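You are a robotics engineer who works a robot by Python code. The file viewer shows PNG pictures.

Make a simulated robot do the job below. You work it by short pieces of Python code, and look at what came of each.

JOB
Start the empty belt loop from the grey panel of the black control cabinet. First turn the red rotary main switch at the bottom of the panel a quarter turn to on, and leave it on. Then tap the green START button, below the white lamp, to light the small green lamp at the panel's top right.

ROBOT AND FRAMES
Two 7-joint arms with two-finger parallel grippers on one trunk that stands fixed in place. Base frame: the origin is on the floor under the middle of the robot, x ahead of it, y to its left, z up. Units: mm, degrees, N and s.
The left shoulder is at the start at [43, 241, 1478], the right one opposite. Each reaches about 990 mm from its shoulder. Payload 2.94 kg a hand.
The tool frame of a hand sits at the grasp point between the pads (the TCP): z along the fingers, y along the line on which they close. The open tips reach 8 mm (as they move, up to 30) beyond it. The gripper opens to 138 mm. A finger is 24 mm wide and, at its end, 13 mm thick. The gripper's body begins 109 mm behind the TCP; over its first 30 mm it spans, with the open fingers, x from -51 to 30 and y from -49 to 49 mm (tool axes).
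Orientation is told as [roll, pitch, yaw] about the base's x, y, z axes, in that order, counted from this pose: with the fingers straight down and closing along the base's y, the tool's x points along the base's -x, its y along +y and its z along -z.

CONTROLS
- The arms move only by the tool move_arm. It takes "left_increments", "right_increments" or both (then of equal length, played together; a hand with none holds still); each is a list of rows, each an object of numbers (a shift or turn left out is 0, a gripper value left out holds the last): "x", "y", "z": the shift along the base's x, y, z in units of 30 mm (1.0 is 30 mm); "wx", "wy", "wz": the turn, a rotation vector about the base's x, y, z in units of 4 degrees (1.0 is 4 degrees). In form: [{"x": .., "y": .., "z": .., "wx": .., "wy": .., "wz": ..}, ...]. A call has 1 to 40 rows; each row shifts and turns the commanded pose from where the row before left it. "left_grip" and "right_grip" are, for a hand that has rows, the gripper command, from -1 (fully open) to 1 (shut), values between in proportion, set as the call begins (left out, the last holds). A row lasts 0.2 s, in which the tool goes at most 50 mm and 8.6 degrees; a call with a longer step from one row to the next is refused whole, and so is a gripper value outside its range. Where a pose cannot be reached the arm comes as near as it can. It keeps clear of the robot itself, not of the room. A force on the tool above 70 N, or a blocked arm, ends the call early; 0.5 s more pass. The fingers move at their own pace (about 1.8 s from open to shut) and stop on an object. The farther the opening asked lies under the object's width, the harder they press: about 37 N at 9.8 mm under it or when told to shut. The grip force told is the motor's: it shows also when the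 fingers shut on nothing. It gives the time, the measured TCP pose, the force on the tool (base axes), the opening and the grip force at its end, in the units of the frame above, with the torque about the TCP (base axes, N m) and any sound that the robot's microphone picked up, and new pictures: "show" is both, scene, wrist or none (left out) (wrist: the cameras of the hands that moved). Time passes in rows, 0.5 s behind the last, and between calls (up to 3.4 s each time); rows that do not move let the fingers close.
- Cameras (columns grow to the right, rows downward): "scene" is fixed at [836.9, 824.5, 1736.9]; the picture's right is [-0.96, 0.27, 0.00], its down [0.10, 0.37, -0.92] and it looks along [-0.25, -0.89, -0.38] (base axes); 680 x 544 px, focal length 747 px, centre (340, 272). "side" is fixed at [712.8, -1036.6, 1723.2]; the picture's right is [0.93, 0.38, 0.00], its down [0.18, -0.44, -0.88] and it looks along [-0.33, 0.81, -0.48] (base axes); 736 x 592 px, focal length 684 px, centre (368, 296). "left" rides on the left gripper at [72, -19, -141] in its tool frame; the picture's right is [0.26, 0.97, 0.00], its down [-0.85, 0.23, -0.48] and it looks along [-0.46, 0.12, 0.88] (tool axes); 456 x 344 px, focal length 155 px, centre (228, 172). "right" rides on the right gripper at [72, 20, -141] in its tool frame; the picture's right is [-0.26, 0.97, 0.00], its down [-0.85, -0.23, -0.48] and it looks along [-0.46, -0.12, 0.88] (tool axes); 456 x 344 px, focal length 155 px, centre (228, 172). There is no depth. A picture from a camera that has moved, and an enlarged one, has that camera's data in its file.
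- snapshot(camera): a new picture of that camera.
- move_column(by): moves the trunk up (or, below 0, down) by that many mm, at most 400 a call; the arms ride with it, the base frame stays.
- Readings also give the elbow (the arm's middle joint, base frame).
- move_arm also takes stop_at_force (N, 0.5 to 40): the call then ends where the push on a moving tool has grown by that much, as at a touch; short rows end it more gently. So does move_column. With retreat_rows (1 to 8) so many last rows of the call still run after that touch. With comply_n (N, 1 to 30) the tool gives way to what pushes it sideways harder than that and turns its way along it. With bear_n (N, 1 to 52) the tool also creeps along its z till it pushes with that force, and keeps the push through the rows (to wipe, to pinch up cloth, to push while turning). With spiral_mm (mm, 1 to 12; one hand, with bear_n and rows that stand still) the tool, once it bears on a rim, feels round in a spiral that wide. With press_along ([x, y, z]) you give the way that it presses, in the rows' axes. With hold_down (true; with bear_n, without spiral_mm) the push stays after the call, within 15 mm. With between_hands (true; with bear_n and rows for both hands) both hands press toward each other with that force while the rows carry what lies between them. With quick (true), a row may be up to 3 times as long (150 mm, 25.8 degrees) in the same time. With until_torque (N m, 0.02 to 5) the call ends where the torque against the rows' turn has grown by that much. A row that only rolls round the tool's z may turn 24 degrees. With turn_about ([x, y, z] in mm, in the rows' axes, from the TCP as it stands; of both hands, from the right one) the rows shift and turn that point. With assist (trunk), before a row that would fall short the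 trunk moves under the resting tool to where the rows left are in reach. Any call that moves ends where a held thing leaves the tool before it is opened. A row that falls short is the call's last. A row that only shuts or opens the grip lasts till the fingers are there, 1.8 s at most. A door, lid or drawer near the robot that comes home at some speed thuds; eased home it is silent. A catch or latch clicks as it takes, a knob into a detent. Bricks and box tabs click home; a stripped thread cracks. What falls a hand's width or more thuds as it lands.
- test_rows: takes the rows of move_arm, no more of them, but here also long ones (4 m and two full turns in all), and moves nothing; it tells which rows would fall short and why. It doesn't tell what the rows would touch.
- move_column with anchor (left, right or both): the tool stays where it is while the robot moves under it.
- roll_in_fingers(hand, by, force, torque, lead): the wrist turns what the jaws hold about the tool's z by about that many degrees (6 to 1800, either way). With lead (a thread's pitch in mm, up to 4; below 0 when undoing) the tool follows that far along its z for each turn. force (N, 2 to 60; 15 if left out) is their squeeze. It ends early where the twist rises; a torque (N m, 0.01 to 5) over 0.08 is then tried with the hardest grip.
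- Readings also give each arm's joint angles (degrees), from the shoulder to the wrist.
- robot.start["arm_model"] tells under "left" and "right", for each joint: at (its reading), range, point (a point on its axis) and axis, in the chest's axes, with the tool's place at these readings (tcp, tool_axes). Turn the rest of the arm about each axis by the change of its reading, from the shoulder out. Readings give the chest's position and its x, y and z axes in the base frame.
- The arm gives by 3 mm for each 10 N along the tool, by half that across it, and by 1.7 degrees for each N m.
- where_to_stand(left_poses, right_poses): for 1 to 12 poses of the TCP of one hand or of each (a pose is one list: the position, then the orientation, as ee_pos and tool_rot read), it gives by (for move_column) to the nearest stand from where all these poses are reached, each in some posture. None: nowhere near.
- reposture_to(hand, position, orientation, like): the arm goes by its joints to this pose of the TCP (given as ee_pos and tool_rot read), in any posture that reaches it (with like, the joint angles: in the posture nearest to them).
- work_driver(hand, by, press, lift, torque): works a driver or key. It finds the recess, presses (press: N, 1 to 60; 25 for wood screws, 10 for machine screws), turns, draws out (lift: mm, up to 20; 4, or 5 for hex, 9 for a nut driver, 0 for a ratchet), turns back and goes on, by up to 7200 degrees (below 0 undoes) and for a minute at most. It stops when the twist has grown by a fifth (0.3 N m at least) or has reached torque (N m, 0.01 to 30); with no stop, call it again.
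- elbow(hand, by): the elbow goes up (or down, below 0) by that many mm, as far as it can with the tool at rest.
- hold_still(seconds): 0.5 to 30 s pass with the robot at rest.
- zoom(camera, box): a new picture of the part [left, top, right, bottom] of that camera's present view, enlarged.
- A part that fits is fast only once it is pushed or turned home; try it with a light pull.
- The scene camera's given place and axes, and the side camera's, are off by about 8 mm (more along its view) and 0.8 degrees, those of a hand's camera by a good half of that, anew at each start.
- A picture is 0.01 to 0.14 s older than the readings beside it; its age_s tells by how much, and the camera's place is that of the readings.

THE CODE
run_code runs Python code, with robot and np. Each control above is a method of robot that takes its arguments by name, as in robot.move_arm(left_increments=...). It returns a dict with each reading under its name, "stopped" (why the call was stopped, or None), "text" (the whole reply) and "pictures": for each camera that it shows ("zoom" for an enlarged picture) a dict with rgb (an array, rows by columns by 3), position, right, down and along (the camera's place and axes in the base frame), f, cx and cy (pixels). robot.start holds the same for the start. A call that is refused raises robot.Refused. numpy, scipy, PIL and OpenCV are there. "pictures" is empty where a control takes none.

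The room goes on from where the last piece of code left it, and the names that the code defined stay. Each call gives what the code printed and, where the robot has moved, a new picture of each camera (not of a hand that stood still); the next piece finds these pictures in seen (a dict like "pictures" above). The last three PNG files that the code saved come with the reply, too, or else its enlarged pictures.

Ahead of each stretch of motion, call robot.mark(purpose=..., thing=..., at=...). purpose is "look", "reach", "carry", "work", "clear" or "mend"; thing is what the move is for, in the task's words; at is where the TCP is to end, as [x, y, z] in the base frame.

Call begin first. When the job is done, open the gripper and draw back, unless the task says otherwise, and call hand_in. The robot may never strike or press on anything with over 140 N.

Request:
begin()

```text
The code runs in /workdir/runs/start0.
time: 0.0
left_ee_pos: [428.1, 60.1, 1478.2]
left_tool_rot: [0.0, 0.0, 0.1]
left_contact_force: [0.7, -0.5, 0.8]
left_moment: [0.02, 0.0, 0.03]
left_gripper_width: 138.1
left_finger_force: 0.1
left_joint angles: [99.2, 46.6, -54.6, 93.2, -71.2, 112.4, -106.0]
left_elbow: [373.4, 376.2, 1594.9]
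right_ee_pos: [246.6, -631.8, 1406.0]
right_tool_rot: [0.0, 0.0, 0.0]
right_contact_force: [-0.5, -0.4, -0.5]
right_moment: [0.03, 0.0, 0.01]
right_gripper_width: 138.0
right_finger_force: 0.0
right_joint angles: [111.8, 28.2, 88.8, 118.3, 62.0, 91.2, 53.5]
right_elbow: [377.7, -297.1, 1641.3]
trunk travel left (down, up): [-625.0, 109.0]
chest position: [1.1, 0.5, 1454.0]
chest axes: [[1.0, 0.0, -0.003], [0.0, 1.0, 0.0002], [0.003, -0.0002, 1.0]]
at 0 s; pictures: scene, right, left, side
```

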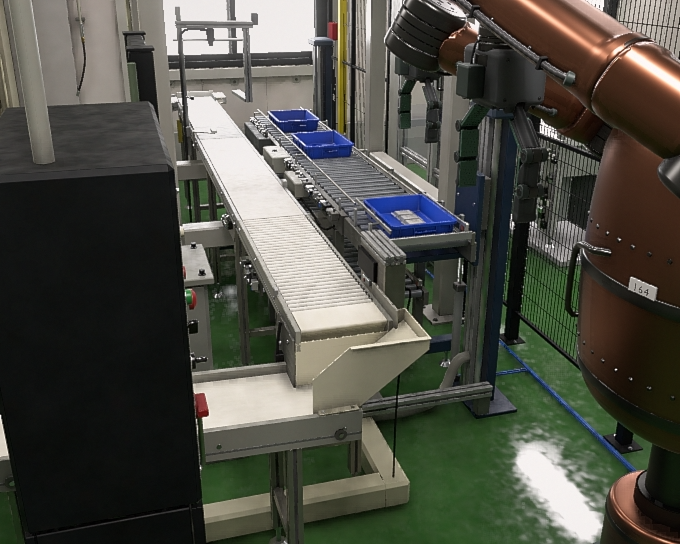

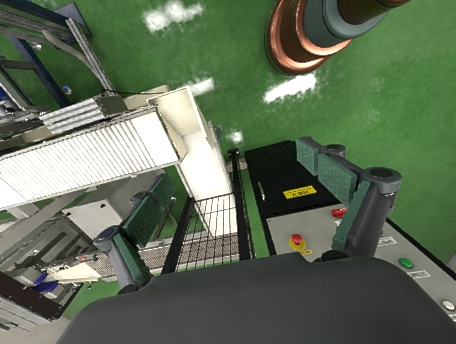

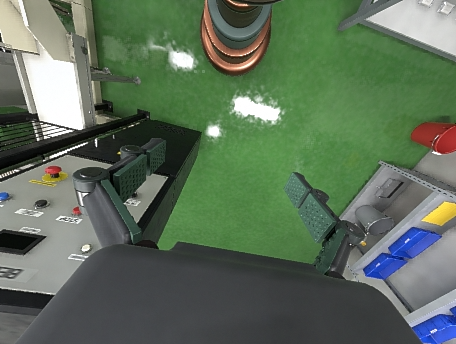

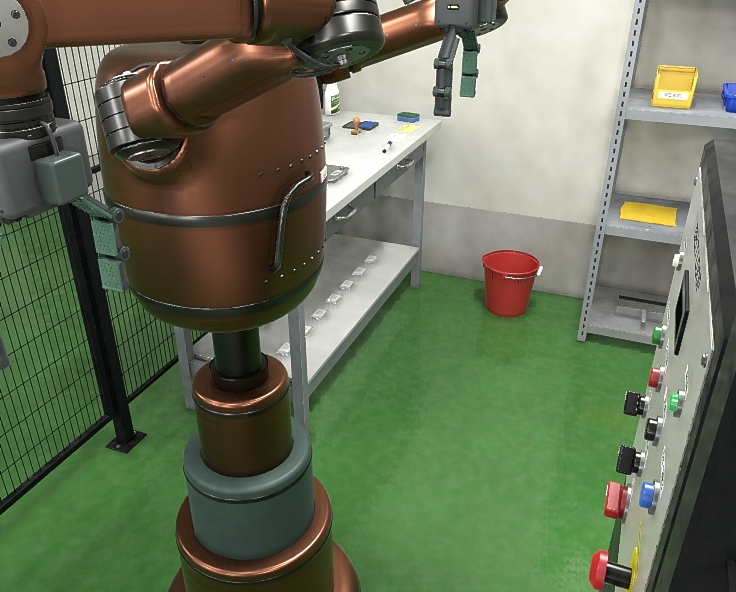

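```python
import json
from PIL import Image
print({k:v for k,v in robot.start.items() if k not in ('pictures','text')})
for k,p in robot.start['pictures'].items():
    print(k,{a:b for a,b in p.items() if a!='rgb'})
z1=robot.zoom(camera='left',box=[0,130,200,300])
z2=robot.zoom(camera='right',box=[256,180,456,344])
z3=robot.zoom(camera='side',box=[536,200,736,592])
```

```text
{'stopped': None, 'time': 0.0, 'left_ee_pos': [428.1, 60.1, 1478.2], 'left_tool_rot': [0.0, 0.0, 0.1], 'left_contact_force': [0.7, -0.5, 0.8], 'left_moment': [0.02, 0.0, 0.03], 'left_gripper_width': 138.1, 'left_finger_force': 0.1, 'left_joint angles': [99.2, 46.6, -54.6, 93.2, -71.2, 112.4, -106.0], 'left_elbow': [373.4, 376.2, 1594.9], 'right_ee_pos': [246.6, -631.8, 1406.0], 'right_tool_rot': [0.0, 0.0, 0.0], 'right_contact_force': [-0.5, -0.4, -0.5], 'right_moment': [0.03, 0.0, 0.01], 'right_gripper_width': 138.0, 'right_finger_force': 0.0, 'right_joint angles': [111.8, 28.2, 88.8, 118.3, 62.0, 91.2, 53.5], 'right_elbow': [377.7, -297.1, 1641.3], 'trunk travel left (down, up)': [-625.0, 109.0], 'chest position': [1.1, 0.5, 1454.0], 'chest axes': [[1.0, 0.0, -0.003], [0.0, 1.0, 0.0002], [0.003, -0.0002, 1.0]], 'arm_model': {'left': {'at': [99.23, 46.64, -54.59, 93.17, -71.16, 112.36, -105.99], 'range': [[-66.0, 170.0], [-23.0, 147.0], [-147.0, 147.0], [2.0, 144.0], [-164.0, 164.0], [-115.0, 115.0], [-172.0, 172.0]], 'point': [[19.6, 175.2, 0.1], [41.2, 241.7, 24.3], [137.7, 289.8, 55.6], [372.5, 374.7, 141.3], [428.4, 288.5, 193.1], [425.3, 61.6, 282.8], [425.4, 61.5, 227.8]], 'axis': [[0.0001, -0.9554, -0.2953], [-0.1607, -0.2915, 0.943], [-0.8594, -0.4285, -0.279], [0.4122, -0.2579, -0.8738], [-0.2546, 0.8883, -0.3823], [0.961, 0.2765, 0.0023], [-0.0028, 0.0012, 1.0]], 'slides': [False, False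, False, False, False, False, False], 'tcp': [426.0, 61.3, 25.8], 'tool_axes': [[-1.0, -0.001, -0.0028], [-0.001, 1.0, -0.0012], [0.0028, -0.0012, -1.0]]}, 'right': {'at': [111.84, 28.19, 88.8, 118.31, 62.03, 91.22, 53.47], 'range': [[-66.0, 170.0], [-23.0, 147.0], [-147.0, 147.0], [2.0, 144.0], [-164.0, 164.0], [-115.0, 115.0], [-172.0, 172.0]], 'point': [[19.6, -174.7, 0.1], [39.9, -239.7, 28.8], [142.2, -248.1, 74.3], [375.1, -297.8, 188.2], [331.9, -403.0, 205.4], [244.8, -630.8, 210.2], [244.9, -630.8, 155.2]], 'axis': [[-0.0001, -0.9553, 0.2957], [0.3723, -0.2745, -0.8866], [0.9111, -0.0743, 0.4055], [0.3685, -0.2945, -0.8818], [-0.5949, -0.8035, 0.0197], [0.8037, -0.595, 0.0027], [0.0031, -0.0004, -1.0]], 'slides': [False, False, False, False, False, False, False], 'tcp': [245.6, -630.9, -46.8], 'tool_axes': [[-1.0, -0.0002, -0.0031], [-0.0002, 1.0, -0.0004], [0.0031, -0.0004, -1.0]]}}}
scene {'position': array([ 836.9,  824.5, 1736.9]), 'right': array([-0.9616,  0.2745,  0.    ]), 'down': array([ 0.1046,  0.3665, -0.9245]), 'along': array([-0.2538, -0.889 , -0.3812]), 'f': 747.3, 'cx': 340.0, 'cy': 272.0, 'age_s': 0.048}
right {'position': array([ 174.4, -610.4, 1547. ]), 'right': array([ 0.2621,  0.965 , -0.0012]), 'down': array([ 0.8492, -0.23  ,  0.4753]), 'along': array([ 0.4584, -0.1256, -0.8799]), 'f': 154.6, 'cx': 228.0, 'cy': 172.0, 'age_s': 0.053}
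left {'position': array([ 356.6,   42.1, 1620.5]), 'right': array([-2.624e-01,  9.650e-01,  6.000e-04]), 'down': array([0.849 , 0.2305, 0.4755]), 'along': array([ 0.4587,  0.1253, -0.8797]), 'f': 154.6, 'cx': 228.0, 'cy': 172.0, 'age_s': 0.053}
side {'position': array([  712.8, -1036.6,  1723.2]), 'right': array([0.9255, 0.3787, 0.    ]), 'down': array([ 0.1809, -0.4421, -0.8786]), 'along': array([-0.3327,  0.8131, -0.4776]), 'f': 683.7, 'cx': 368.0, 'cy': 296.0, 'age_s': 0.029}
at 0 s; pictures: 002_zoom.png, 003_zoom.png, 004_zoom.png
```

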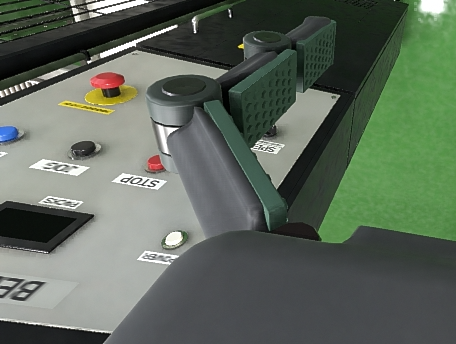

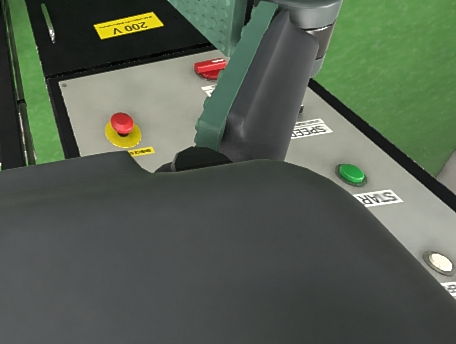

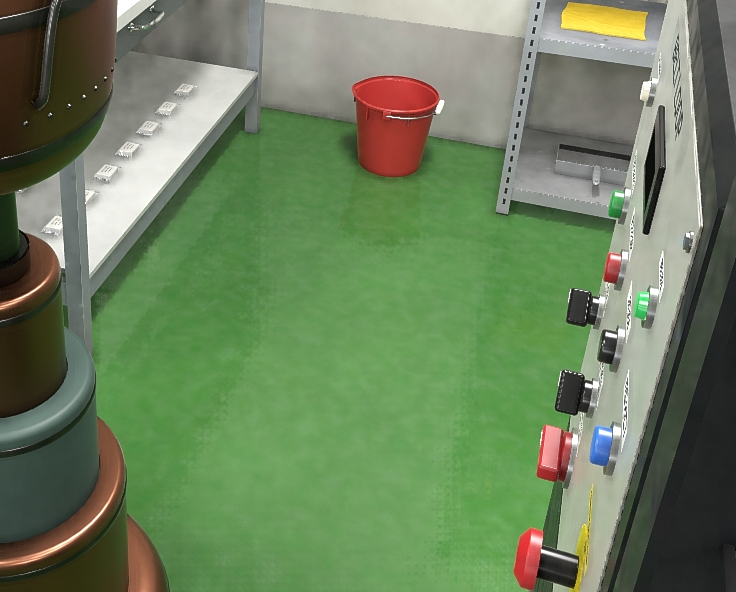

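```python
z4=robot.zoom(camera='scene',box=[130,230,280,470])
z5=robot.zoom(camera='right',box=[270,190,390,280])
z6=robot.zoom(camera='side',box=[570,420,700,592])
for z in (z1,z2,z3,z4,z5,z6):
    p=z['pictures']['zoom']; print({a:b for a,b in p.items() if a!='rgb'}, p['rgb'].shape)
```

```text
{'position': array([ 356.6,   42.1, 1620.5]), 'right': array([-2.624e-01,  9.650e-01,  6.000e-04]), 'down': array([0.849 , 0.2305, 0.4755]), 'along': array([ 0.4587,  0.1253, -0.8797]), 'f': 312.9, 'cx': 461.4, 'cy': 85.0, 'age_s': 0.053} (344, 456, 3)
{'position': array([ 174.4, -610.4, 1547. ]), 'right': array([ 0.2621,  0.965 , -0.0012]), 'down': array([ 0.8492, -0.23  ,  0.4753]), 'along': array([ 0.4584, -0.1256, -0.8799]), 'f': 324.4, 'cx': -22.2, 'cy': -16.8, 'age_s': 0.053} (344, 456, 3)
{'position': array([  712.8, -1036.6,  1723.2]), 'right': array([0.9255, 0.3787, 0.    ]), 'down': array([ 0.1809, -0.4421, -0.8786]), 'along': array([-0.3327,  0.8131, -0.4776]), 'f': 1032.6, 'cx': 180.2, 'cy': 145.0, 'age_s': 0.029} (592, 736, 3)
{'position': array([ 836.9,  824.5, 1736.9]), 'right': array([-0.9616,  0.2745,  0.    ]), 'down': array([ 0.1046,  0.3665, -0.9245]), 'along': array([-0.2538, -0.889 , -0.3812]), 'f': 1693.9, 'cx': 646.0, 'cy': 95.2, 'age_s': 0.048} (544, 680, 3)
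{'position': array([ 174.4, -610.4, 1547. ]), 'right': array([ 0.2621,  0.965 , -0.0012]), 'down': array([ 0.8492, -0.23  ,  0.4753]), 'along': array([ 0.4584, -0.1256, -0.8799]), 'f': 587.7, 'cx': -159.6, 'cy': -67.4, 'age_s': 0.053} (344, 456, 3)
{'position': array([  712.8, -1036.6,  1723.2]), 'right': array([0.9255, 0.3787, 0.    ]), 'down': array([ 0.1809, -0.4421, -0.8786]), 'along': array([-0.3327,  0.8131, -0.4776]), 'f': 2353.3, 'cx': -530.6, 'cy': -426.8, 'age_s': 0.029} (592, 736, 3)
at 0 s; pictures: 005_zoom.png, 006_zoom.png, 007_zoom.png
```

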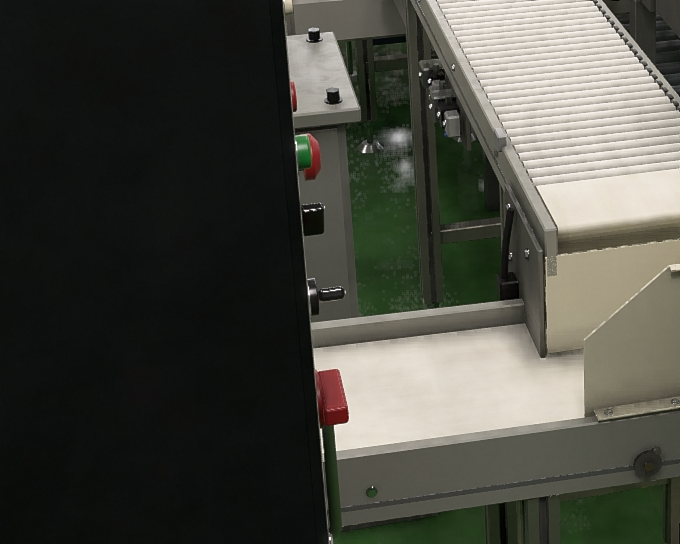

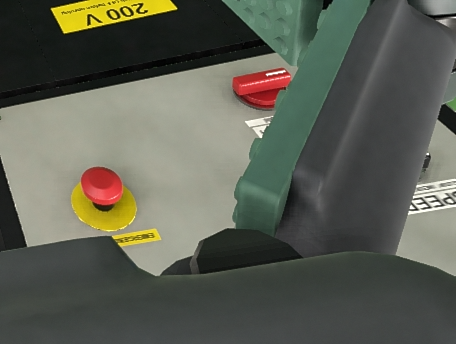

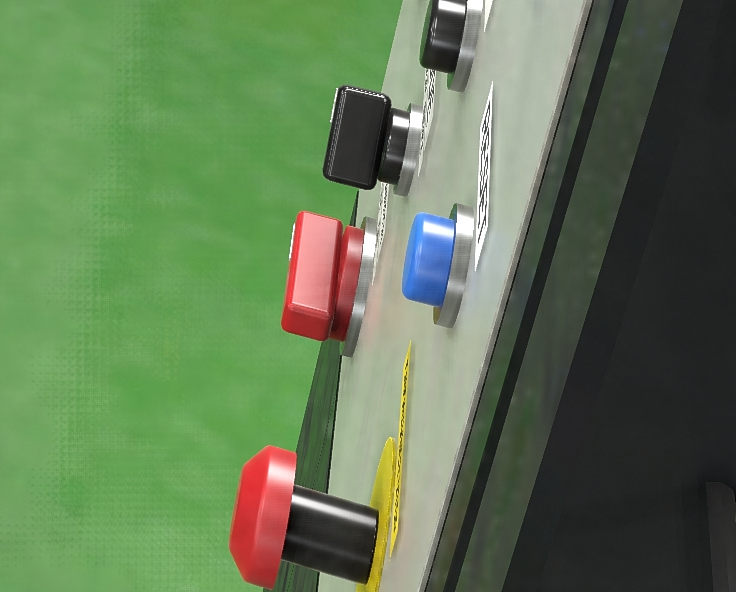

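```python
def P(z): return z['pictures']['zoom']
def ray(p,u,v):
    d=np.array(p['along'])+np.array(p['right'])*(u-p['cx'])/p['f']+np.array(p['down'])*(v-p['cy'])/p['f']
    return np.array(p['position'],float), d/np.linalg.norm(d)
def tri(obs):
    A=np.zeros((3,3));b=np.zeros(3);R=[ray(*o) for o in obs]
    for o,d in R:
        M=np.eye(3)-np.outer(d,d);A+=M;b+=M@o
    X=np.linalg.solve(A,b)
    return X.round(1),[round(float(np.linalg.norm(np.cross(X-o,d))),1) for o,d in R]
def proj(p,X):
    d=np.array(X)-np.array(p['position'])
    z=d@p['along']
    return (p['cx']+p['f']*(d@p['right'])/z, p['cy']+p['f']*(d@p['down'])/z)
print('estop',tri([(P(z1),107,78),(P(z5),101,182),(P(z6),243,515),(P(z4),317,156)]))
print('switch',tri([(P(z5),263,78),(P(z6),290,272),(P(z4),342,397)]))
print('start',tri([(P(z2),351,172),(P(z3),611,204),(P(z4),308,152)]))
print('white',tri([(P(z1),175,239),(P(z2),441,261),(P(z3),644,91)]))
print('blue',tri([(P(z1),8,132),(P(z6),410,259)]))
print('black',tri([(P(z1),83,147),(P(z6),428,33)]))
print('stop',tri([(P(z1),155,161),(P(z3),607,267),(P(z4),295,96)]))
```

```text
estop (array([ 747.3, -490. , 1138.7]), [9.8, 7.4, 8.4, 10.9])
switch (array([ 752.4, -276.5, 1040.1]), [9.9, 5.0, 8.8])
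start (array([ 767.1, -216.3, 1268.3]), [8.2, 2.6, 8.5])
white (array([ 776.7, -203.6, 1368.4]), [7.8, 4.5, 3.8])
blue (array([ 775.6, -504.6, 1261.5]), [7.1, 7.1])
black (array([ 774.8, -406.8, 1264.3]), [6.8, 6.8])
stop (array([ 772.4, -311.8, 1271.7]), [7.3, 7.5, 6.3])
at 0 s; pictures: none, as the robot has not moved
```

```python
from scipy.spatial.transform import Rotation as Rot, Slerp
R0=np.diag([-1.,1,-1])
def rpy2R(r): return Rot.from_euler('xyz',r,degrees=True).as_matrix()@R0
def R2rpy(R): return Rot.from_matrix(R@R0.T).as_euler('xyz',degrees=True)
def Rx(a): return Rot.from_euler('x',a,degrees=True).as_matrix()
def Ry(a): return Rot.from_euler('y',a,degrees=True).as_matrix()
def Rz(a): return Rot.from_euler('z',a,degrees=True).as_matrix()
def mkrows(poses):
    rows=[]
    for (p0,Ra),(p1,Rb) in zip(poses[:-1],poses[1:]):
        d=(np.array(p1)-np.array(p0))/30; w=np.degrees(Rot.from_matrix(Rb@Ra.T).as_rotvec())/4
        rows.append(dict(x=float(d[0]),y=float(d[1]),z=float(d[2]),wx=float(w[0]),wy=float(w[1]),wz=float(w[2])))
    return rows
def line(p0,Ra,p1,Rb,n,ease=True):
    s=np.linspace(0,1,n+1)
    if ease: s=0.5*s+0.5*(3*s**2-2*s**3)
    sl=Slerp([0,1],Rot.from_matrix([Ra,Rb]))
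    return [(np.array(p0)+(np.array(p1)-np.array(p0))*t, sl(min(1,max(0,t))).as_matrix()) for t in s]
RA=np.array([[0,1,0],[0,0,1],[1,0,0]],float).T  # columns tool x,y,z : camera left
RB=np.array([[0,-1,0],[0,0,-1],[1,0,0]],float).T
p0=np.array(robot.start['right_ee_pos']);Rs=rpy2R(robot.start['right_tool_rot'])
for nm,Rt in (('A',RA),('B',RB)):
    pre=np.array([620,-280,1045.]); g=np.array([760,-280,1040.])
    poses=line(p0,Rs,pre,Rt,20)+line(pre,Rt,g,Rt,4)[1:]+line(g,Rt,g,Rx(90)@Rt,6,False)[1:]
    b=np.array([700,-280,1040.]); s=np.array([770,-216,1268.])
    poses+=line(g,Rx(90)@Rt,b,Rx(90)@Rt,2)[1:]+line(b,Rx(90)@Rt,s,Rx(90)@Rt,6)[1:]
    r=robot.test_rows(right_increments=mkrows(poses))
    print(nm,R2rpy(Rt),r['text'])
```

```text
A [ 90.   0. -90.] right hand would fall short: row 12, 13, 14, 15, 16, 17, 18, 19, 20, 21, 22, 23, 24, 25, 26, 27, 28, 29, 30, 31, 32, 33, 34, 35, 36, 37, 38 (row 12: joint 3, 6 at its end (1 is at the shoulder); short by 5.0 mm and 1.0 degrees; another posture of the arm reaches the last pose; with assist the robot looks for a place from which the rows are in reach)
B [-90.   0.  90.] right hand would fall short: row 7, 8, 9, 10, 11, 12, 13, 14, 15, 16, 17, 18, 19, 20, 21, 22, 23, 24, 25, 26, 27, 28, 29, 30, 31, 32, 33, 34, 35, 36, 37, 38 (row 7: joint 3, 4 at its end (1 is at the shoulder); short by 32.0 mm and 6.0 degrees; another posture of the arm reaches the last pose; with assist the robot looks for a place from which the rows are in reach)
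at 0 s; pictures: scene, side
```

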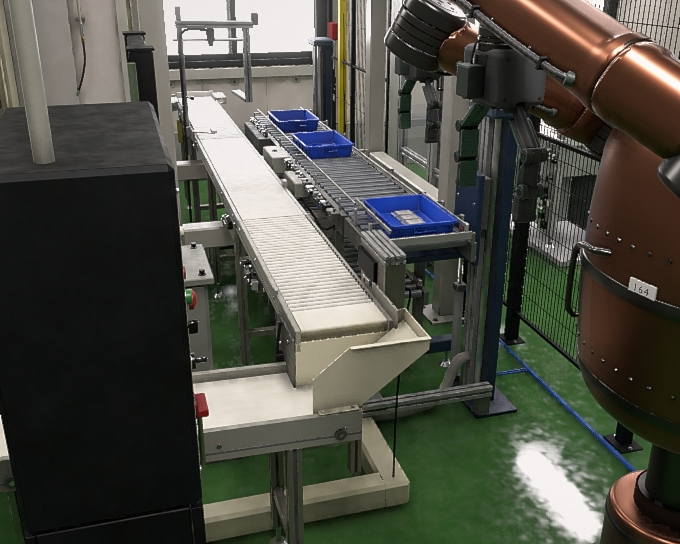

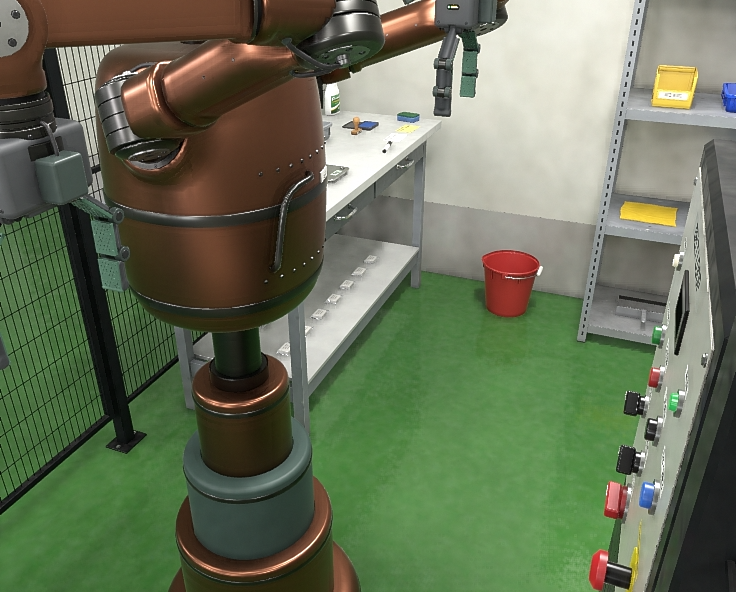

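```python
from scipy.optimize import least_squares
AM=robot.start['arm_model']
CP=np.array(robot.start['chest position']); CA=np.array(robot.start['chest axes']).T
def fk(h,q,cp=None,ca=None,allpts=False):
    cp=CP if cp is None else cp; ca=CA if ca is None else ca
    m=AM[h];R=np.eye(3);t=np.zeros(3);pts=[]
    for i in range(7):
        a=np.array(m['axis'][i]);a=a/np.linalg.norm(a);p=np.array(m['point'][i])
        pts.append(ca@(R@p+t)+cp)
        Ri=Rot.from_rotvec(a*np.radians(q[i]-m['at'][i])).as_matrix()
        t=R@(p-Ri@p)+t;R=R@Ri
    pos=ca@(R@np.array(m['tcp'])+t)+cp
    Rt=ca@R@np.array(m['tool_axes']).T
    if allpts: return pos,Rt,np.array(pts)
    return pos,Rt
def ik(h,p,Rt,q0,w=0.02,cp=None):
    rg=np.array(AM[h]['range'])
    q0=np.clip(q0,rg[:,0]+3.1,rg[:,1]-3.1)
    def f(q):
        a,b=fk(h,q,cp)
        return np.r_[a-p,300*Rot.from_matrix(b@Rt.T).as_rotvec(),w*(q-q0)]
    r=least_squares(f,q0,bounds=(rg[:,0]+3,rg[:,1]-3))
    return r.x,np.linalg.norm(r.fun[:6])
print(fk('right',robot.start['right_joint angles']))
rng=np.random.default_rng(0)
np.set_printoptions(precision=1,suppress=True,linewidth=160)
for h in ('right','left'):
  qs=np.array(robot.start[h+'_joint angles'])
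  rg=np.array(AM[h]['range'])
  for nm,Rt in (('A',RA),('B',RB)):
    sols=[]
    for k in range(25):
        q0=qs if k==0 else rng.uniform(rg[:,0],rg[:,1])
        q,e=ik(h,np.array([630,-280,1040.]),Rt,q0)
        if e<1:
            q,e=ik(h,np.array([630,-280,1040.]),Rt,q) 
            sols.append((np.abs(q-qs).max(),np.linalg.norm(q-qs),q))
    sols.sort(key=lambda s:s[1])
    print(h,nm,qs)
    for s in sols[:8]: print('  ',round(s[0]),round(s[1]),s[2],'elbow',fk(h,s[2],allpts=True)[2][3])
```

```text
(array([ 246.25395841, -630.4918481 , 1406.16506467]), array([[-1.00000846e+00,  5.40451754e-04, -1.19892481e-03],
       [ 5.42493865e-04,  9.99999959e-01, -1.68782008e-04],
       [ 1.19875314e-03, -1.68810731e-04, -1.00000867e+00]]))
right A [111.8  28.2  88.8 118.3  62.   91.2  53.5]
   136 188 [ 14.3  45.7 -47.4 104.  121.3  48.1  14.5] elbow [ 130.  -495.1 1191.4]
   115 191 [-3.6 -4.6 -1.3 92.7 -2.2  0.9 87.5] elbow [  28.  -217.4 1079.7]
   115 193 [-3.6 -4.7 -1.2 92.  -5.2  1.4 90.5] elbow [  28.4 -217.1 1079.7]
   129 224 [  0.1 -15.   17.6  82.5 -67.4  19.1 141.2] elbow [  50.5 -160.2 1089.9]
   115 228 [ -3.6  14.   -1.3  96.9 161.    3.4 -57.1] elbow [  26.3 -338.4 1089.4]
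   115 228 [ -3.6  14.   -1.3  96.9 161.    3.4 -57.1] elbow [  26.3 -338.4 1089.4]
   215 237 [  69.    42.1 -126.1  100.   148.5   92.5   54.4] elbow [ 361.3 -414.6 1369.6]
   198 319 [  -2.1   17.3   -6.9   85.  -135.9  -10.1 -116.7] elbow [  36.8 -356.  1094.5]
right B [111.8  28.2  88.8 118.3  62.   91.2  53.5]
   115 210 [ -3.6  14.8  -2.7  98.6 152.1   5.5 132.4] elbow [  26.4 -342.8 1090.5]
   115 215 [ -1.1  25.  -16.4 102.9 124.   20.2 169. ] elbow [  42.6 -398.6 1110.4]
   115 215 [ -1.1  25.  -16.4 102.9 124.   20.2 169. ] elbow [  42.6 -398.6 1110.4]
   140 226 [  2.8 -20.   26.5  82.  -77.9  25.5 -34.4] elbow [  63.9 -132.9 1098.9]
   137 226 [  1.8 -18.4  23.6  82.1 -74.8  23.4 -35.4] elbow [  59.2 -141.7 1095.6]
   154 242 [  -3.7   -4.6   -1.4   94.2    5.4   -0.6 -100. ] elbow [  27.2 -217.7 1079.6]
   180 256 [  -3.9   -6.2    1.6   99.    30.5   -6.2 -126.5] elbow [  26.5 -208.7 1080.4]
   199 271 [  -2.2   17.1   -6.5   85.2 -137.3   -9.7   64.5] elbow [  36.3 -354.7 1094.1]
left A [  99.2   46.6  -54.6   93.2  -71.2  112.4 -106. ]
left B [  99.2   46.6  -54.6   93.2  -71.2  112.4 -106. ]
at 0 s; pictures: none, as the robot has not moved
```

```python
S=robot.start['pictures']
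za=robot.zoom(camera='right',box=[100,60,300,280])
zb=robot.zoom(camera='scene',box=[180,220,500,544])
qs=np.array(robot.start['right_joint angles'])
pre=np.array([640,-280,1045.])
cands=[]
for q0 in ([14,45,-47,104,121,48,14],[5,30,-25,102,120,30,20],[-3.6,-4.6,-1.3,92.7,-2.2,.9,87.5],[30,50,-70,104,130,65,30],[0,-15,17,82,-67,19,141]):
    q,e=ik('right',pre,RA,np.array(q0,float))
    print(q,round(e,2))
    for t in np.linspace(0,1,9):
        p,R,pts=fk('right',qs+(q-qs)*t,allpts=True)
        print('   ',p,'z',R[:,2].round(2)*100,'elbow',pts[3],'wrist',pts[5])
```

```text
[ 15.1  45.4 -46.6 103.2 122.5  47.2  13.7] 0.0
    [ 246.3 -630.5 1406.2] z [  -0.   -0. -100.] elbow [ 376.8 -297.5 1640.8] wrist [ 246.6 -630.5 1663.2]
    [ 177.1 -716.3 1502.8] z [-23. -40. -89.] elbow [ 393.5 -329.4 1578.2] wrist [ 235.1 -612.6 1730.7]
    [ 156.6 -742.6 1641.4] z [-45. -70. -55.] elbow [ 397.4 -359.3 1513. ] wrist [ 272.8 -561.5 1781.9]
    [ 215.6 -708.4 1774.3] z [-53. -84.  -5.] elbow [ 388.2 -387.2 1446.8] wrist [ 352.8 -491.6 1788.4]
    [ 353.1 -627.9 1842.1] z [-38. -81.  44.] elbow [ 365.4 -413.1 1381.4] wrist [ 451.1 -418.5 1729.9]
    [ 530.3 -524.3 1796.5] z [ -1. -66.  75.] elbow [ 328.2 -437.1 1319.6] wrist [ 532.9 -355.5 1602.7]
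    [ 680.4 -421.8 1622.3] z [ 46. -43.  78.] elbow [ 276.6 -458.7 1264.7] wrist [ 562.7 -310.9 1422.6]
    [ 732.8 -337.9 1348.9] z [ 85. -20.  49.] elbow [ 211.6 -477.6 1220.8] wrist [ 514.9 -286.7 1222.5]
    [ 640. -280. 1045.] z [100.  -0.   0.] elbow [ 135.8 -493.2 1192. ] wrist [ 383. -280. 1045.]
[  6.1  36.1 -30.5 102.9 121.4  34.    3. ] 0.0
    [ 246.3 -630.5 1406.2] z [  -0.   -0. -100.] elbow [ 376.8 -297.5 1640.8] wrist [ 246.6 -630.5 1663.2]
    [ 182.3 -718.5 1488.4] z [-25. -40. -88.] elbow [ 397.1 -325.1 1568.4] wrist [ 247.8 -616.3 1715. ]
    [ 167.9 -754.7 1612.8] z [-48. -69. -53.] elbow [ 401.4 -351.7 1492.7] wrist [ 291.6 -576.1 1750.2]
    [ 230.8 -736.7 1732.8] z [-54. -84.  -5.] elbow [ 389.1 -376.6 1416.4] wrist [ 369.3 -520.5 1744.6]
    [ 367.2 -673.8 1791.5] z [-36. -83.  43.] elbow [ 359.8 -399.2 1342.5] wrist [ 458.8 -460.1 1682.1]
    [ 537.6 -582.6 1744.3] z [  3. -70.  72.] elbow [ 313.4 -419.1 1274.5] wrist [ 529.7 -403.1 1560.5]
    [ 678.8 -479.8 1578.8] z [ 49. -49.  72.] elbow [ 251.  -435.4 1216.5] wrist [ 552.1 -354.3 1393.7]
    [ 726.4 -377.2 1324.3] z [ 86. -25.  44.] elbow [ 174.5 -447.4 1172.6] wrist [ 505.1 -314.1 1209.9]
    [ 640. -280. 1045.] z [100.   0.   0.] elbow [  87.3 -454.4 1146.8] wrist [ 383.  -280.  1044.9]
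[-2.2 -4.7 -0.8 92.1 -2.2  0.1 87.5] 0.0
    [ 246.3 -630.5 1406.2] z [  -0.   -0. -100.] elbow [ 376.8 -297.5 1640.8] wrist [ 246.6 -630.5 1663.2]
    [ 164.  -683.1 1461.7] z [-50. -27. -82.] elbow [ 406.5 -296.9 1551.6] wrist [ 292.  -613.3 1673.3]
    [ 145.5 -702.5 1564.2] z [-82. -45. -36.] elbow [ 413.9 -296.6 1455.9] wrist [ 355.1 -586.2 1656.8]
    [ 211.3 -686.9 1661.4] z [-82. -52.  22.] elbow [ 397.5 -295.2 1359.7] wrist [ 422.9 -552.  1605.9]
    [ 346.9 -640.8 1698.7] z [-52. -50.  69.] elbow [ 357.6 -290.7 1269.5] wrist [ 479.6 -511.9 1520.3]
    [ 507.3 -571.5 1641.2] z [ -1. -41.  91.] elbow [ 296.5 -281.8 1191.5] wrist [ 510.8 -466.  1406.8]
    [ 636.  -485.4 1488.3] z [ 51. -28.  82.] elbow [ 218.6 -267.  1131.5] wrist [ 506.1 -413.1 1278.7]
    [ 686.6 -387.2 1272.4] z [ 87. -14.  47.] elbow [ 129.8 -245.6 1093.6] wrist [ 462.1 -351.5 1152.4]
    [ 640. -280. 1045.] z [100.  -0.  -0.] elbow [  37.5 -217.3 1080. ] wrist [ 383. -280. 1045.]
[ 32.   52.7 -71.5 103.1 127.6  63.4  25.9] 0.0
    [ 246.3 -630.5 1406.2] z [  -0.   -0. -100.] elbow [ 376.8 -297.5 1640.8] wrist [ 246.6 -630.5 1663.2]
    [ 176.1 -712.8 1528.1] z [-17. -43. -89.] elbow [ 388.5 -329.8 1594. ] wrist [ 220.8 -602.4 1755.8]
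    [ 153.4 -721.7 1688. ] z [-38. -75. -54.] elbow [ 392.7 -359.1 1544.7] wrist [ 251.7 -529.3 1827.3]
    [ 212.2 -659.  1834.4] z [-47. -88.  -4.] elbow [ 389. -386. 1493.] wrist [ 334.1 -433.  1844.6]
    [ 352.5 -547.4 1904.4] z [-35. -81.  47.] elbow [ 376.3 -411.7 1439.4] wrist [ 441.7 -338.2 1784.6]
    [ 534.3 -422.7 1849. ] z [  0. -61.  80.] elbow [ 353.  -436.8 1385.7] wrist [ 534.1 -266.9 1644.7]
    [ 687.7 -321.9 1656.2] z [ 46. -35.  82.] elbow [ 317.6 -461.9 1334.8] wrist [ 570.1 -232.7 1445.8]
    [ 738.8 -271.4 1362.2] z [ 85. -13.  52.] elbow [ 269.9 -486.7 1290.7] wrist [ 521.3 -239.2 1229. ]
    [ 640. -280. 1045.] z [100.  -0.   0.] elbow [ 211.2 -510.6 1257.8] wrist [ 383. -280. 1045.]
[  1.3 -14.2  17.1  81.9 -67.2  17.9 141.7] 0.0
    [ 246.3 -630.5 1406.2] z [  -0.   -0. -100.] elbow [ 376.8 -297.5 1640.8] wrist [ 246.6 -630.5 1663.2]
    [ 156.8 -654.8 1448.5] z [-58. -15. -80.] elbow [ 407.7 -289.3 1551.2] wrist [ 304.9 -615.4 1654.8]
    [ 129.6 -658.  1545.5] z [-92. -25. -29.] elbow [ 415.7 -281.7 1454.9] wrist [ 367.  -593.3 1620. ]
    [ 191.8 -636.4 1643.4] z [-90. -28.  33.] elbow [ 399.6 -273.2 1358.5] wrist [ 423.6 -564.7 1558.7]
    [ 329.5 -592.2 1681.8] z [-53. -25.  81.] elbow [ 360.2 -261.9 1269.1] wrist [ 466.5 -528.8 1473.8]
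    [ 493.8 -530.4 1623.3] z [  2. -18.  98.] elbow [ 300.4 -246.3 1193. ] wrist [ 488.1 -484.1 1370.6]
    [ 624.2 -455.9 1470. ] z [ 55. -11.  83.] elbow [ 225.5 -225.2 1135.7] wrist [ 482.7 -428.7 1257.1]
    [ 676.8 -371.7 1259.5] z [89. -4. 45.] elbow [ 142.2 -198.2 1100.7] wrist [ 447.2 -360.9 1144.4]
    [ 640. -280. 1045.] z [100.  -0.   0.] elbow [  57.8 -165.2 1089.3] wrist [ 383.  -280.  1045.1]
at 0 s; pictures: 011_zoom.png, 012_zoom.png
```

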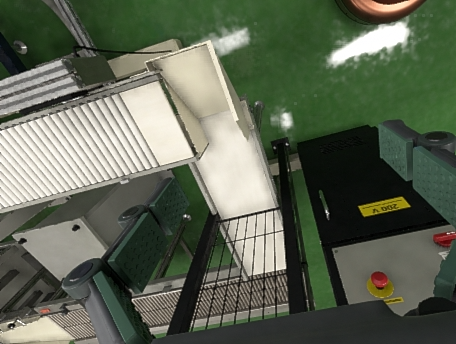

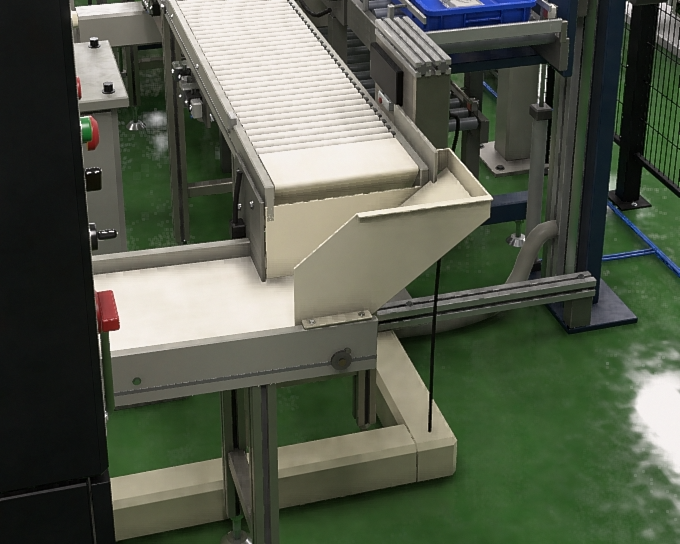

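```python
print('hopper',tri([(P(za),209,42),(P(zb),492,198)]), tri([(P(za),239,100),(P(zb),357,214)]))
rg=np.array(AM['right']['range'])
import time
def fkf(q):
    m=AM['right'];R=np.eye(3);t=np.zeros(3);pts=[]
    for i in range(7):
        a=AX[i];p=PT[i]
        pts.append(R@p+t)
        th=np.radians(q[i]-m['at'][i]);K=KK[i]
        Ri=np.eye(3)+np.sin(th)*K+(1-np.cos(th))*K@K
        t=R@(p-Ri@p)+t;R=R@Ri
    return CA@(R@TCP0+t)+CP, CA@R@TA0, np.array(pts)@CA.T+CP
AX=[np.array(a)/np.linalg.norm(a) for a in AM['right']['axis']];PT=np.array(AM['right']['point'])
KK=[np.array([[0,-a[2],a[1]],[a[2],0,-a[0]],[-a[1],a[0],0]]) for a in AX]
TCP0=np.array(AM['right']['tcp']);TA0=np.array(AM['right']['tool_axes']).T
def plan(qg,pre,Rg,N=12,wp=0.5):
    Q0=np.array([qs+(qg-qs)*t for t in np.linspace(0,1,N+1)[1:]])
    def f(x):
        Q=np.vstack([qs,x.reshape(N,7)])
        F=[fkf(q) for q in Q]
        Pp=np.array([a[0] for a in F]);Rr=np.array([a[1] for a in F])
        r=[np.diff(Q,axis=0).ravel(),wp*np.diff(Pp,axis=0).ravel(),1.0*np.diff(Pp,2,axis=0).ravel(),np.diff(Q,2,axis=0).ravel(),60*np.diff(Rr,axis=0).ravel(),
           10*(Pp[-1]-pre),2000*(Rr[-1]-Rg).ravel()]
        return np.concatenate(r)
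    lo=np.tile(rg[:,0]+12,N);hi=np.tile(rg[:,1]-12,N)
    r=least_squares(f,np.clip(Q0.ravel(),lo+.1,hi-.1),bounds=(lo,hi),max_nfev=40)
    return np.vstack([qs,r.x.reshape(N,7)]),r.cost
plans=[]
for qg in ([15.1,45.4,-46.6,103.2,122.5,47.2,13.7],[1.3,-8.2,17.1,81.9,-67.2,17.9,141.7]):
    t0=time.time();Q,c=plan(np.array(qg),pre,RA);plans.append(Q);print(c,time.time()-t0)
    for q in Q:
        p,R,pts=fkf(q);print(q,p,'z',R[:,2]*100,'el',pts[3],'wr',pts[5])
```

```text
hopper (array([ 132.2, -767.5,  840.6]), [6.1, 6.1]) (array([ 320.4, -754.8,  836.8]), [38.8, 38.8])
12269.857985015698 3.105560302734375
[111.8  28.2  88.8 118.3  62.   91.2  53.5] [ 246.3 -630.5 1406.2] z [  -0.1   -0.  -100. ] el [ 376.8 -297.5 1640.8] wr [ 246.6 -630.5 1663.2]
[ 94.2  14.2  82.  119.8  67.   96.5  48.1] [ 285.4 -609.8 1381.8] z [-22.1 -14.5 -96.4] el [ 416.8 -243.1 1509.3] wr [ 342.2 -572.4 1629.7]
[ 78.2   2.7  70.8 120.3  71.5 100.2  43.9] [ 324.1 -588.3 1356.3] z [-37.1 -33.1 -86.8] el [ 406.1 -200.5 1387.6] wr [ 419.4 -503.3 1579.3]
[ 62.9  -5.4  56.9 119.9  75.6 101.7  40.8] [ 362.1 -565.4 1329.5] z [-43.5 -53.1 -72.7] el [ 364.4 -174.  1289. ] wr [ 473.9 -429.  1516.3]
[ 48.3  -9.9  41.8 118.8  79.5 100.9  38.3] [ 399.1 -540.8 1301.5] z [-41. -72. -56.] el [ 308.4 -163.2 1214.5] wr [ 504.4 -355.7 1445.4]
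[ 34.9 -11.   26.7 117.2  83.2  98.   35.8] [ 434.9 -514.2 1272.5] z [-29.9 -87.5 -38.2] el [ 248.1 -166.9 1160.1] wr [ 511.7 -289.4 1370.6]
[ 23.   -9.3  13.  115.7  86.9  93.   33.1] [ 469.3 -485.2 1242.4] z [-11.4 -97.2 -20.8] el [ 189.1 -182.8 1121.8] wr [ 498.5 -235.6 1295.8]
[ 13.3  -4.7   1.2 114.2  90.9  86.5  29.9] [ 502.2 -454.2 1211.3] z [ 12.4 -99.1  -5.4] el [ 135.5 -212.9 1096.9] wr [ 470.5 -199.6 1225.1]
[  6.2   2.3  -8.6 112.9  95.4  78.8  26.2] [ 533.3 -421.4 1179.2] z [ 38.3 -92.2   6.4] el [  92.1 -256.6 1084.9] wr [ 435.  -184.5 1162.6]
[  2.   11.  -16.3 111.5 100.6  70.1  22. ] [ 562.5 -387.1 1146.2] z [ 62.8 -76.7  13.3] el [  64.1 -310.3 1085.9] wr [ 401.2 -190.  1112. ]
[  0.9  20.5 -22.6 109.8 106.6  60.4  17.2] [ 590.  -351.8 1112.7] z [ 82.7 -54.3  14.4] el [  55.3 -368.  1099.5] wr [ 377.5 -212.  1075.6]
[  2.9  30.1 -28.3 107.2 113.5  49.7  11.9] [ 615.7 -315.9 1078.9] z [ 95.5 -27.8   9.8] el [  67.1 -422.4 1124.3] wr [ 370.2 -244.4 1053.7]
[  8.1  38.8 -34.5 103.1 121.3  37.5   6.1] [ 639.9 -280.1 1045.1] z [100.  -0.   0.] el [  98.8 -466.4 1157.8] wr [ 382.9 -280.  1044.9]
12294.751717589106 4.822397470474243
[111.8  28.2  88.8 118.3  62.   91.2  53.5] [ 246.3 -630.5 1406.2] z [  -0.1   -0.  -100. ] el [ 376.8 -297.5 1640.8] wr [ 246.6 -630.5 1663.2]
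[ 93.8  13.9  82.  117.6  65.   95.3  52.9] [ 285.4 -614.1 1383.1] z [-27.8 -15.7 -94.8] el [ 417.1 -241.7 1506.1] wr [ 356.9 -573.8 1626.6]
[ 77.5   2.4  70.8 115.7  67.   97.6  53.2] [ 324.1 -596.8 1358.6] z [-47.7 -35.5 -80.4] el [ 404.9 -199.9 1382.7] wr [ 446.8 -505.6 1565.2]
[ 62.   -5.5  57.1 112.6  68.   97.9  53.9] [ 362.1 -577.7 1332.7] z [-57.5 -56.5 -59.2] el [ 361.8 -175.4 1283.7] wr [ 509.9 -432.6 1484.8]
[ 47.4  -9.7  42.4 108.7  68.1  96.   54.8] [ 398.9 -556.3 1305.3] z [-56.2 -75.5 -33.8] el [ 304.9 -166.3 1209.8] wr [ 543.4 -362.3 1392.2]
[ 34.1 -11.   28.3 104.6  67.2  91.8  55.4] [ 434.5 -532.1 1276.5] z [-43.8 -89.6  -7.1] el [ 244.2 -168.6 1156.9] wr [ 547.1 -301.8 1294.8]
[ 22.6 -11.   16.8 101.2  65.   84.3  55.7] [ 468.4 -504.3 1246.2] z [-21.5 -96.2  17.1] el [ 184.6 -174.2 1121.5] wr [ 523.7 -257.2 1202.3]
[ 13.1 -11.    9.   99.   61.1  73.4  55.6] [ 500.6 -472.7 1214.6] z [  6.7 -93.7  34.3] el [ 130.3 -176.8 1100.7] wr [ 483.4 -231.9 1126.4]
[  5.4 -11.    4.6  97.9  55.9  59.9  55.2] [ 531.2 -437.9 1181.9] z [ 35.8 -83.   42.8] el [  84.7 -177.9 1090.2] wr [ 439.1 -224.6 1071.9]
[ -0.1 -11.    2.8  97.8  49.9  44.6  54.5] [ 560.3 -400.5 1148.3] z [ 61.9 -66.2  42.4] el [  50.6 -178.3 1086. ] wr [ 401.3 -230.4 1039.4]
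[ -3.5 -10.3   2.4  98.2  43.5  28.2  53.7] [ 588.1 -361.3 1114.1] z [ 82.4 -45.1  34.4] el [  29.7 -182.9 1084.1] wr [ 376.4 -245.4 1025.7]
[-4.3 -8.9  2.5 98.7 37.1 10.9 53. ] [ 614.6 -321.  1079.6] z [ 95.5 -22.1  19.9] el [  24.1 -192.2 1082.5] wr [ 369.2 -264.2 1028.4]
[-2.3 -6.9  2.8 98.6 31.  -7.3 52.4] [ 639.9 -280.1 1045. ] z [100.  -0.   0.] el [  36.7 -204.8 1081.2] wr [ 382.9 -280.1 1044.9]
at 0 s; pictures: none, as the robot has not moved
```

```python
from scipy.interpolate import CubicSpline
def path_from_Q(Q,n,pend,Rend):
    cs=CubicSpline(np.linspace(0,1,len(Q)),Q)
    s=np.linspace(0,1,n+1); s=0.5*s+0.5*(3*s**2-2*s**3)
    poses=[]
    pa,Ra,_=fkf(Q[0]);pb,Rb,_=fkf(Q[-1])
    for t in s:
        p,R,_=fkf(cs(t)); R=Rot.from_matrix(R).as_matrix()
        poses.append((p+(1-t)*(p0-pa)+t*(pend-pb),R))
    poses[0]=(p0,Rs);poses[-1]=(pend,Rend)
    return poses
def tail(pre,Rt):
    g=np.array([760,-280,1040.]);b=np.array([700,-280,1040.]); s=np.array([770,-216,1268.])
    return line(pre,Rt,g,Rt,2)[1:]+line(g,Rt,g,Rx(90)@Rt,4,False)[1:]+line(g,Rx(90)@Rt,b,Rx(90)@Rt,1)[1:]+line(b,Rx(90)@Rt,s,Rx(90)@Rt,3)[1:]
for Q in plans:
    poses=path_from_Q(Q,28,pre,RA)
    rows=mkrows(poses)
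    print(max(4*np.linalg.norm([r['wx'],r['wy'],r['wz']]) for r in rows))
    r=robot.test_rows(right_increments=mkrows(poses+tail(pre,RA)))
    print(r['text']); print({k:v for k,v in r.items() if k not in('text','pictures')})
```

```text
11.051733129598947
right hand would fall short: row 14, 15, 16, 17, 18, 19, 20, 21, 22, 23, 24, 25, 26, 27, 28, 29, 30, 31, 32, 33, 34, 35, 36, 37, 38 (row 14: the arm would meet the other arm; short by 7.0 mm and 3.0 degrees; another posture of the arm reaches the last pose; with assist the robot looks for a place from which the rows are in reach)
{'stopped': None, 'right hand would fall short': 'row 14, 15, 16, 17, 18, 19, 20, 21, 22, 23, 24, 25, 26, 27, 28, 29, 30, 31, 32, 33, 34, 35, 36, 37, 38 (row 14: the arm would meet the other arm; short by 7.0 mm and 3.0 degrees; another posture of the arm reaches the last pose; with assist the robot looks for a place from which the rows are in reach)'}
11.394733419256141
right hand would fall short: row 19, 20, 21, 22, 23, 24, 25, 26, 27, 28, 29, 33, 34, 35, 36, 37, 38 (row 19: joint 2, 3 at its end (1 is at the shoulder); short by 29.0 mm and 10.0 degrees; another posture of the arm reaches the last pose; with assist the robot looks for a place from which the rows are in reach)
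{'stopped': None, 'right hand would fall short': 'row 19, 20, 21, 22, 23, 24, 25, 26, 27, 28, 29, 33, 34, 35, 36, 37, 38 (row 19: joint 2, 3 at its end (1 is at the shoulder); short by 29.0 mm and 10.0 degrees; another posture of the arm reaches the last pose; with assist the robot looks for a place from which the rows are in reach)'}
at 0 s; pictures: scene, side
```

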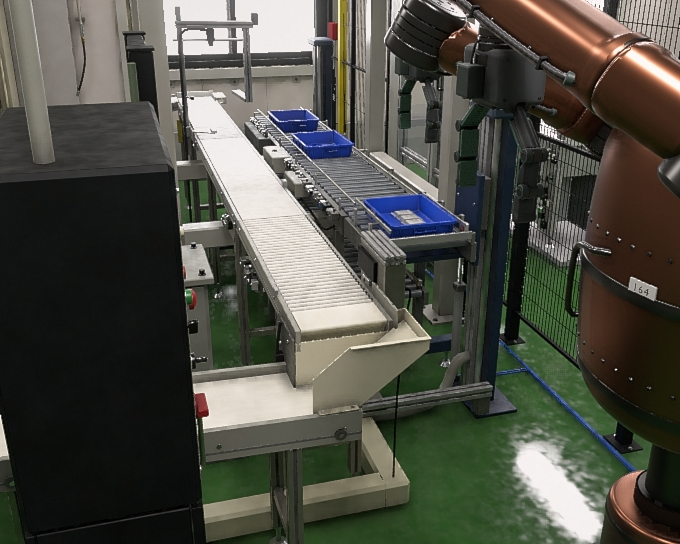

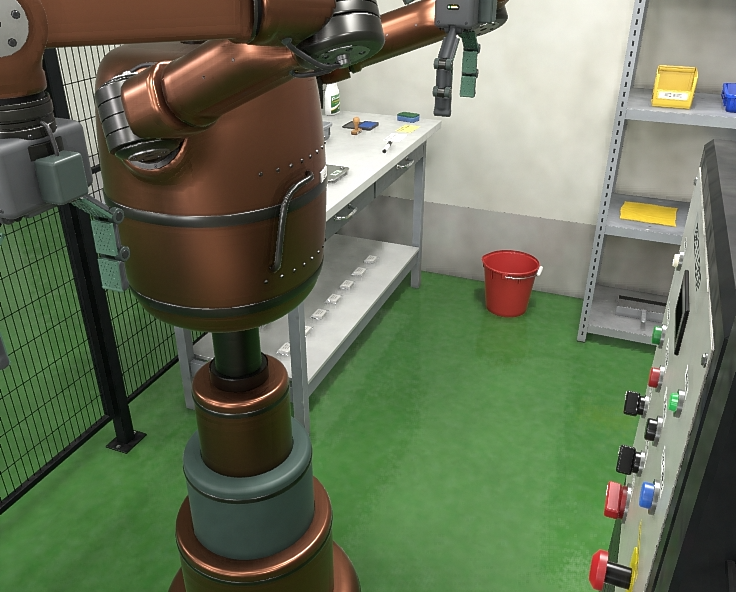

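```python
def jac(q):
    m=AM['right'];R=np.eye(3);t=np.zeros(3);pts=[];axs=[]
    for i in range(7):
        p=PT[i];pts.append(R@p+t);axs.append(R@AX[i])
        th=np.radians(q[i]-m['at'][i]);K=KK[i]
        Ri=np.eye(3)+np.sin(th)*K+(1-np.cos(th))*K@K
        t=R@(p-Ri@p)+t;R=R@Ri
    e=R@TCP0+t;pts=np.array(pts);axs=np.array(axs)
    J=np.vstack([CA@np.cross(axs,e-pts).T/1000,CA@axs.T])
    return J,CA@e+CP,CA@R@TA0,pts@CA.T+CP
def sim(poses,q=None):
    q=qs.copy() if q is None else q.copy();out=[]
    for p,R in poses[1:]:
        for k in range(8):
            J,e,Re,_=jac(q)
            err=np.r_[(p-e)/1000,Rot.from_matrix(R@Re.T).as_rotvec()]
            q=q+np.degrees(J.T@np.linalg.solve(J@J.T+1e-4*np.eye(6),err))*0.6
        out.append(q.copy())
    return np.array(out)
for nm,poses in (('A',line(p0,Rs,np.array([620,-280,1045.]),RA,20)),('B',line(p0,Rs,np.array([620,-280,1045.]),RB,20)),('p0',path_from_Q(plans[0],28,pre,RA)),('p1',path_from_Q(plans[1],28,pre,RA))):
    print(nm)
    for i,q in enumerate(sim(poses)):
        if i%2==1: print(i+1,q,fkf(q)[2][3])
def hitz(p,u,v,z):
    o,d=ray(p,u,v);return o+d*(z-o[2])/d[2]
print('fence foot',hitz(P(za),280,146,0),'cab foot',hitz(P(za),298,143,0))
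print('rear fence feet',hitz(S['scene'],510,345,0),hitz(S['scene'],620,445,0),'pillar',hitz(S['scene'],490,410,0))
```

```text
A
2 [111.8  27.5  92.7 120.4  65.2  93.7  58.2] [ 378.8 -293.9 1637.8]
4 [111.7  26.4  98.9 124.2  71.   96.2  63.9] [ 382.  -287.7 1632.8]
6 [111.5  25.2 108.1 129.2  80.5  98.1  69.7] [ 386.1 -281.  1625.2]
8 [110.9  24.5 121.1 134.1  94.5  99.1  74.6] [ 391.  -276.3 1614.2]
10 [109.6  24.9 138.5 136.9 112.7  99.2  77.6] [ 396.5 -277.4 1598.5]
12 [106.5  26.7 158.4 135.4 132.1  99.2  78.2] [ 402.6 -287.4 1573.9]
14 [100.7  28.5 177.3 129.  148.3 100.   77.2] [ 408.7 -301.1 1535.2]
16 [ 93.3  28.5 192.4 119.1 159.3 101.4  76. ] [ 412.3 -307.8 1485.5]
18 [ 86.2  26.7 203.3 107.9 165.7 102.3  75.5] [ 411.1 -304.8 1435.9]
20 [ 80.8  24.2 210.4  97.9 169.  102.3  75.5] [ 406.4 -296.9 1396.2]
B
2 [112.3  22.   92.3 126.9  69.9  86.7  48. ] [ 384.7 -258.  1633.4]
4 [112.3  13.5  98.6 137.7  83.5  82.3  39.8] [ 390.7 -205.4 1616. ]
6 [110.1   3.5 109.4 147.7 105.5  81.1  29.9] [ 393.4 -147.6 1575.8]
8 [103.8  -8.7 124.1 153.1 136.2  84.3  23.4] [ 384.5  -87.  1500. ]
10 [ 95.1 -22.8 137.2 150.4 169.3  83.4  21.6] [ 344.   -26.1 1412.9]
12 [ 86.9 -34.7 141.9 140.1 195.7  75.1  14.9] [ 287.3   16.3 1353. ]
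14 [ 79.1 -40.2 139.6 126.  214.9  68.6  -0.9] [ 252.2   28.7 1318. ]
16 [ 72.2 -40.  135.6 111.1 227.5  68.5 -19.5] [ 244.8   19.2 1293. ]
18 [ 66.6 -37.  132.3  97.6 233.7  71.8 -35. ] [ 250.    -0.9 1271.1]
20 [ 62.4 -33.7 129.9  86.8 235.7  75.  -45.7] [ 256.3  -22.1 1253.2]
p0
2 [108.4  21.2  90.  118.7  61.7  88.   53.4] [ 394.2 -260.2 1609.3]
4 [104.2  12.   91.  119.2  61.3  83.8  53.2] [ 406.5 -210.6 1565.9]
6 [ 99.6   1.2  91.8 119.4  60.8  78.5  52.7] [ 406.  -153.  1513.7]
8 [ 94.5 -10.4  92.1 119.1  60.   72.   52.2] [ 388.   -94.6 1457.6]
10 [ 88.8 -21.8  91.7 118.2  58.1  64.2  51.8] [ 353.3  -42.4 1404.3]
12 [ 82.3 -32.2  90.6 116.5  54.4  54.9  52. ] [ 307.3   -1.3 1358.7]
14 [ 74.3 -40.9  88.3 114.3  47.5  44.   53.9] [ 258.    26.6 1322.5]
16 [ 63.7 -47.   83.  111.2  35.2  33.2  59.5] [ 213.3   40.2 1291.8]
18 [ 47.9 -49.4  71.  106.5  17.   24.9  70.2] [ 174.    38.2 1256.8]
20 [ 27.9 -47.   52.4 101.1  -1.9  19.8  82.6] [ 134.4   18.2 1211.6]
22 [ 11.3 -39.   33.8  96.5 -14.   15.4  91.5] [  93.8  -23.1 1161.3]
24 [  2.1 -27.6  19.4  93.2 -19.2  10.6  97.1] [  60.7  -83.7 1118.4]
26 [ -1.4 -15.6   8.6  90.6 -20.5   6.4 101.3] [  43.  -152.4 1091.4]
28 [ -1.8  -5.3   0.5  88.5 -19.9   3.5 104.6] [  39.9 -214.3 1080.3]
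p1
2 [107.4  20.9  89.6 117.7  61.   88.3  55.7] [ 396.5 -260.4 1602.8]
4 [101.8  11.5  89.8 116.7  59.4  84.5  58.4] [ 410.  -212.6 1550.3]
6 [ 95.5   0.9  89.3 114.8  56.9  80.1  61.8] [ 409.2 -159.6 1487.8]
8 [ 88.2  -9.8  87.8 111.7  52.8  75.   66. ] [ 390.3 -109.4 1421.8]
10 [ 79.7 -19.7  84.9 107.5  46.3  69.4  71.2] [ 355.6  -68.2 1359.3]
12 [ 69.6 -27.9  80.5 102.1  36.9  63.7  77.5] [ 311.1  -39.6 1304.4]
14 [ 57.9 -33.9  74.6  96.6  24.2  57.8  84.8] [ 262.5  -23.5 1258.2]
16 [ 45.5 -37.4  67.5  91.9   9.5  52.3  91.9] [ 216.   -18.2 1221.7]
18 [ 33.6 -38.4  59.7  88.2  -5.7  47.1  98.5] [ 175.   -22.  1192.3]
20 [ 23.  -37.2  51.3  85.9 -20.1  41.6 104.4] [ 139.8  -33.2 1167.6]
22 [ 14.1 -33.9  42.3  84.6 -33.2  35.5 110.6] [ 109.4  -53.1 1144.3]
24 [  7.3 -28.4  32.7  83.8 -44.3  28.8 117.9] [  83.8  -83.6 1121.8]
26 [  2.7 -20.8  22.6  83.2 -53.2  21.5 126.8] [  64.  -126.3 1101.1]
28 [  0.2 -11.5  12.3  82.6 -59.3  14.3 137. ] [  52.1 -180.2 1085.8]
fence foot [ 777.1 -718.     0. ] cab foot [ 788.  -594.8    0. ]
rear fence feet [ -866.2 -2088.4     0. ] [ -884.4 -1222.      0. ] pillar [ -508.4 -1586.8     0. ]
at 0 s; pictures: none, as the robot has not moved
```

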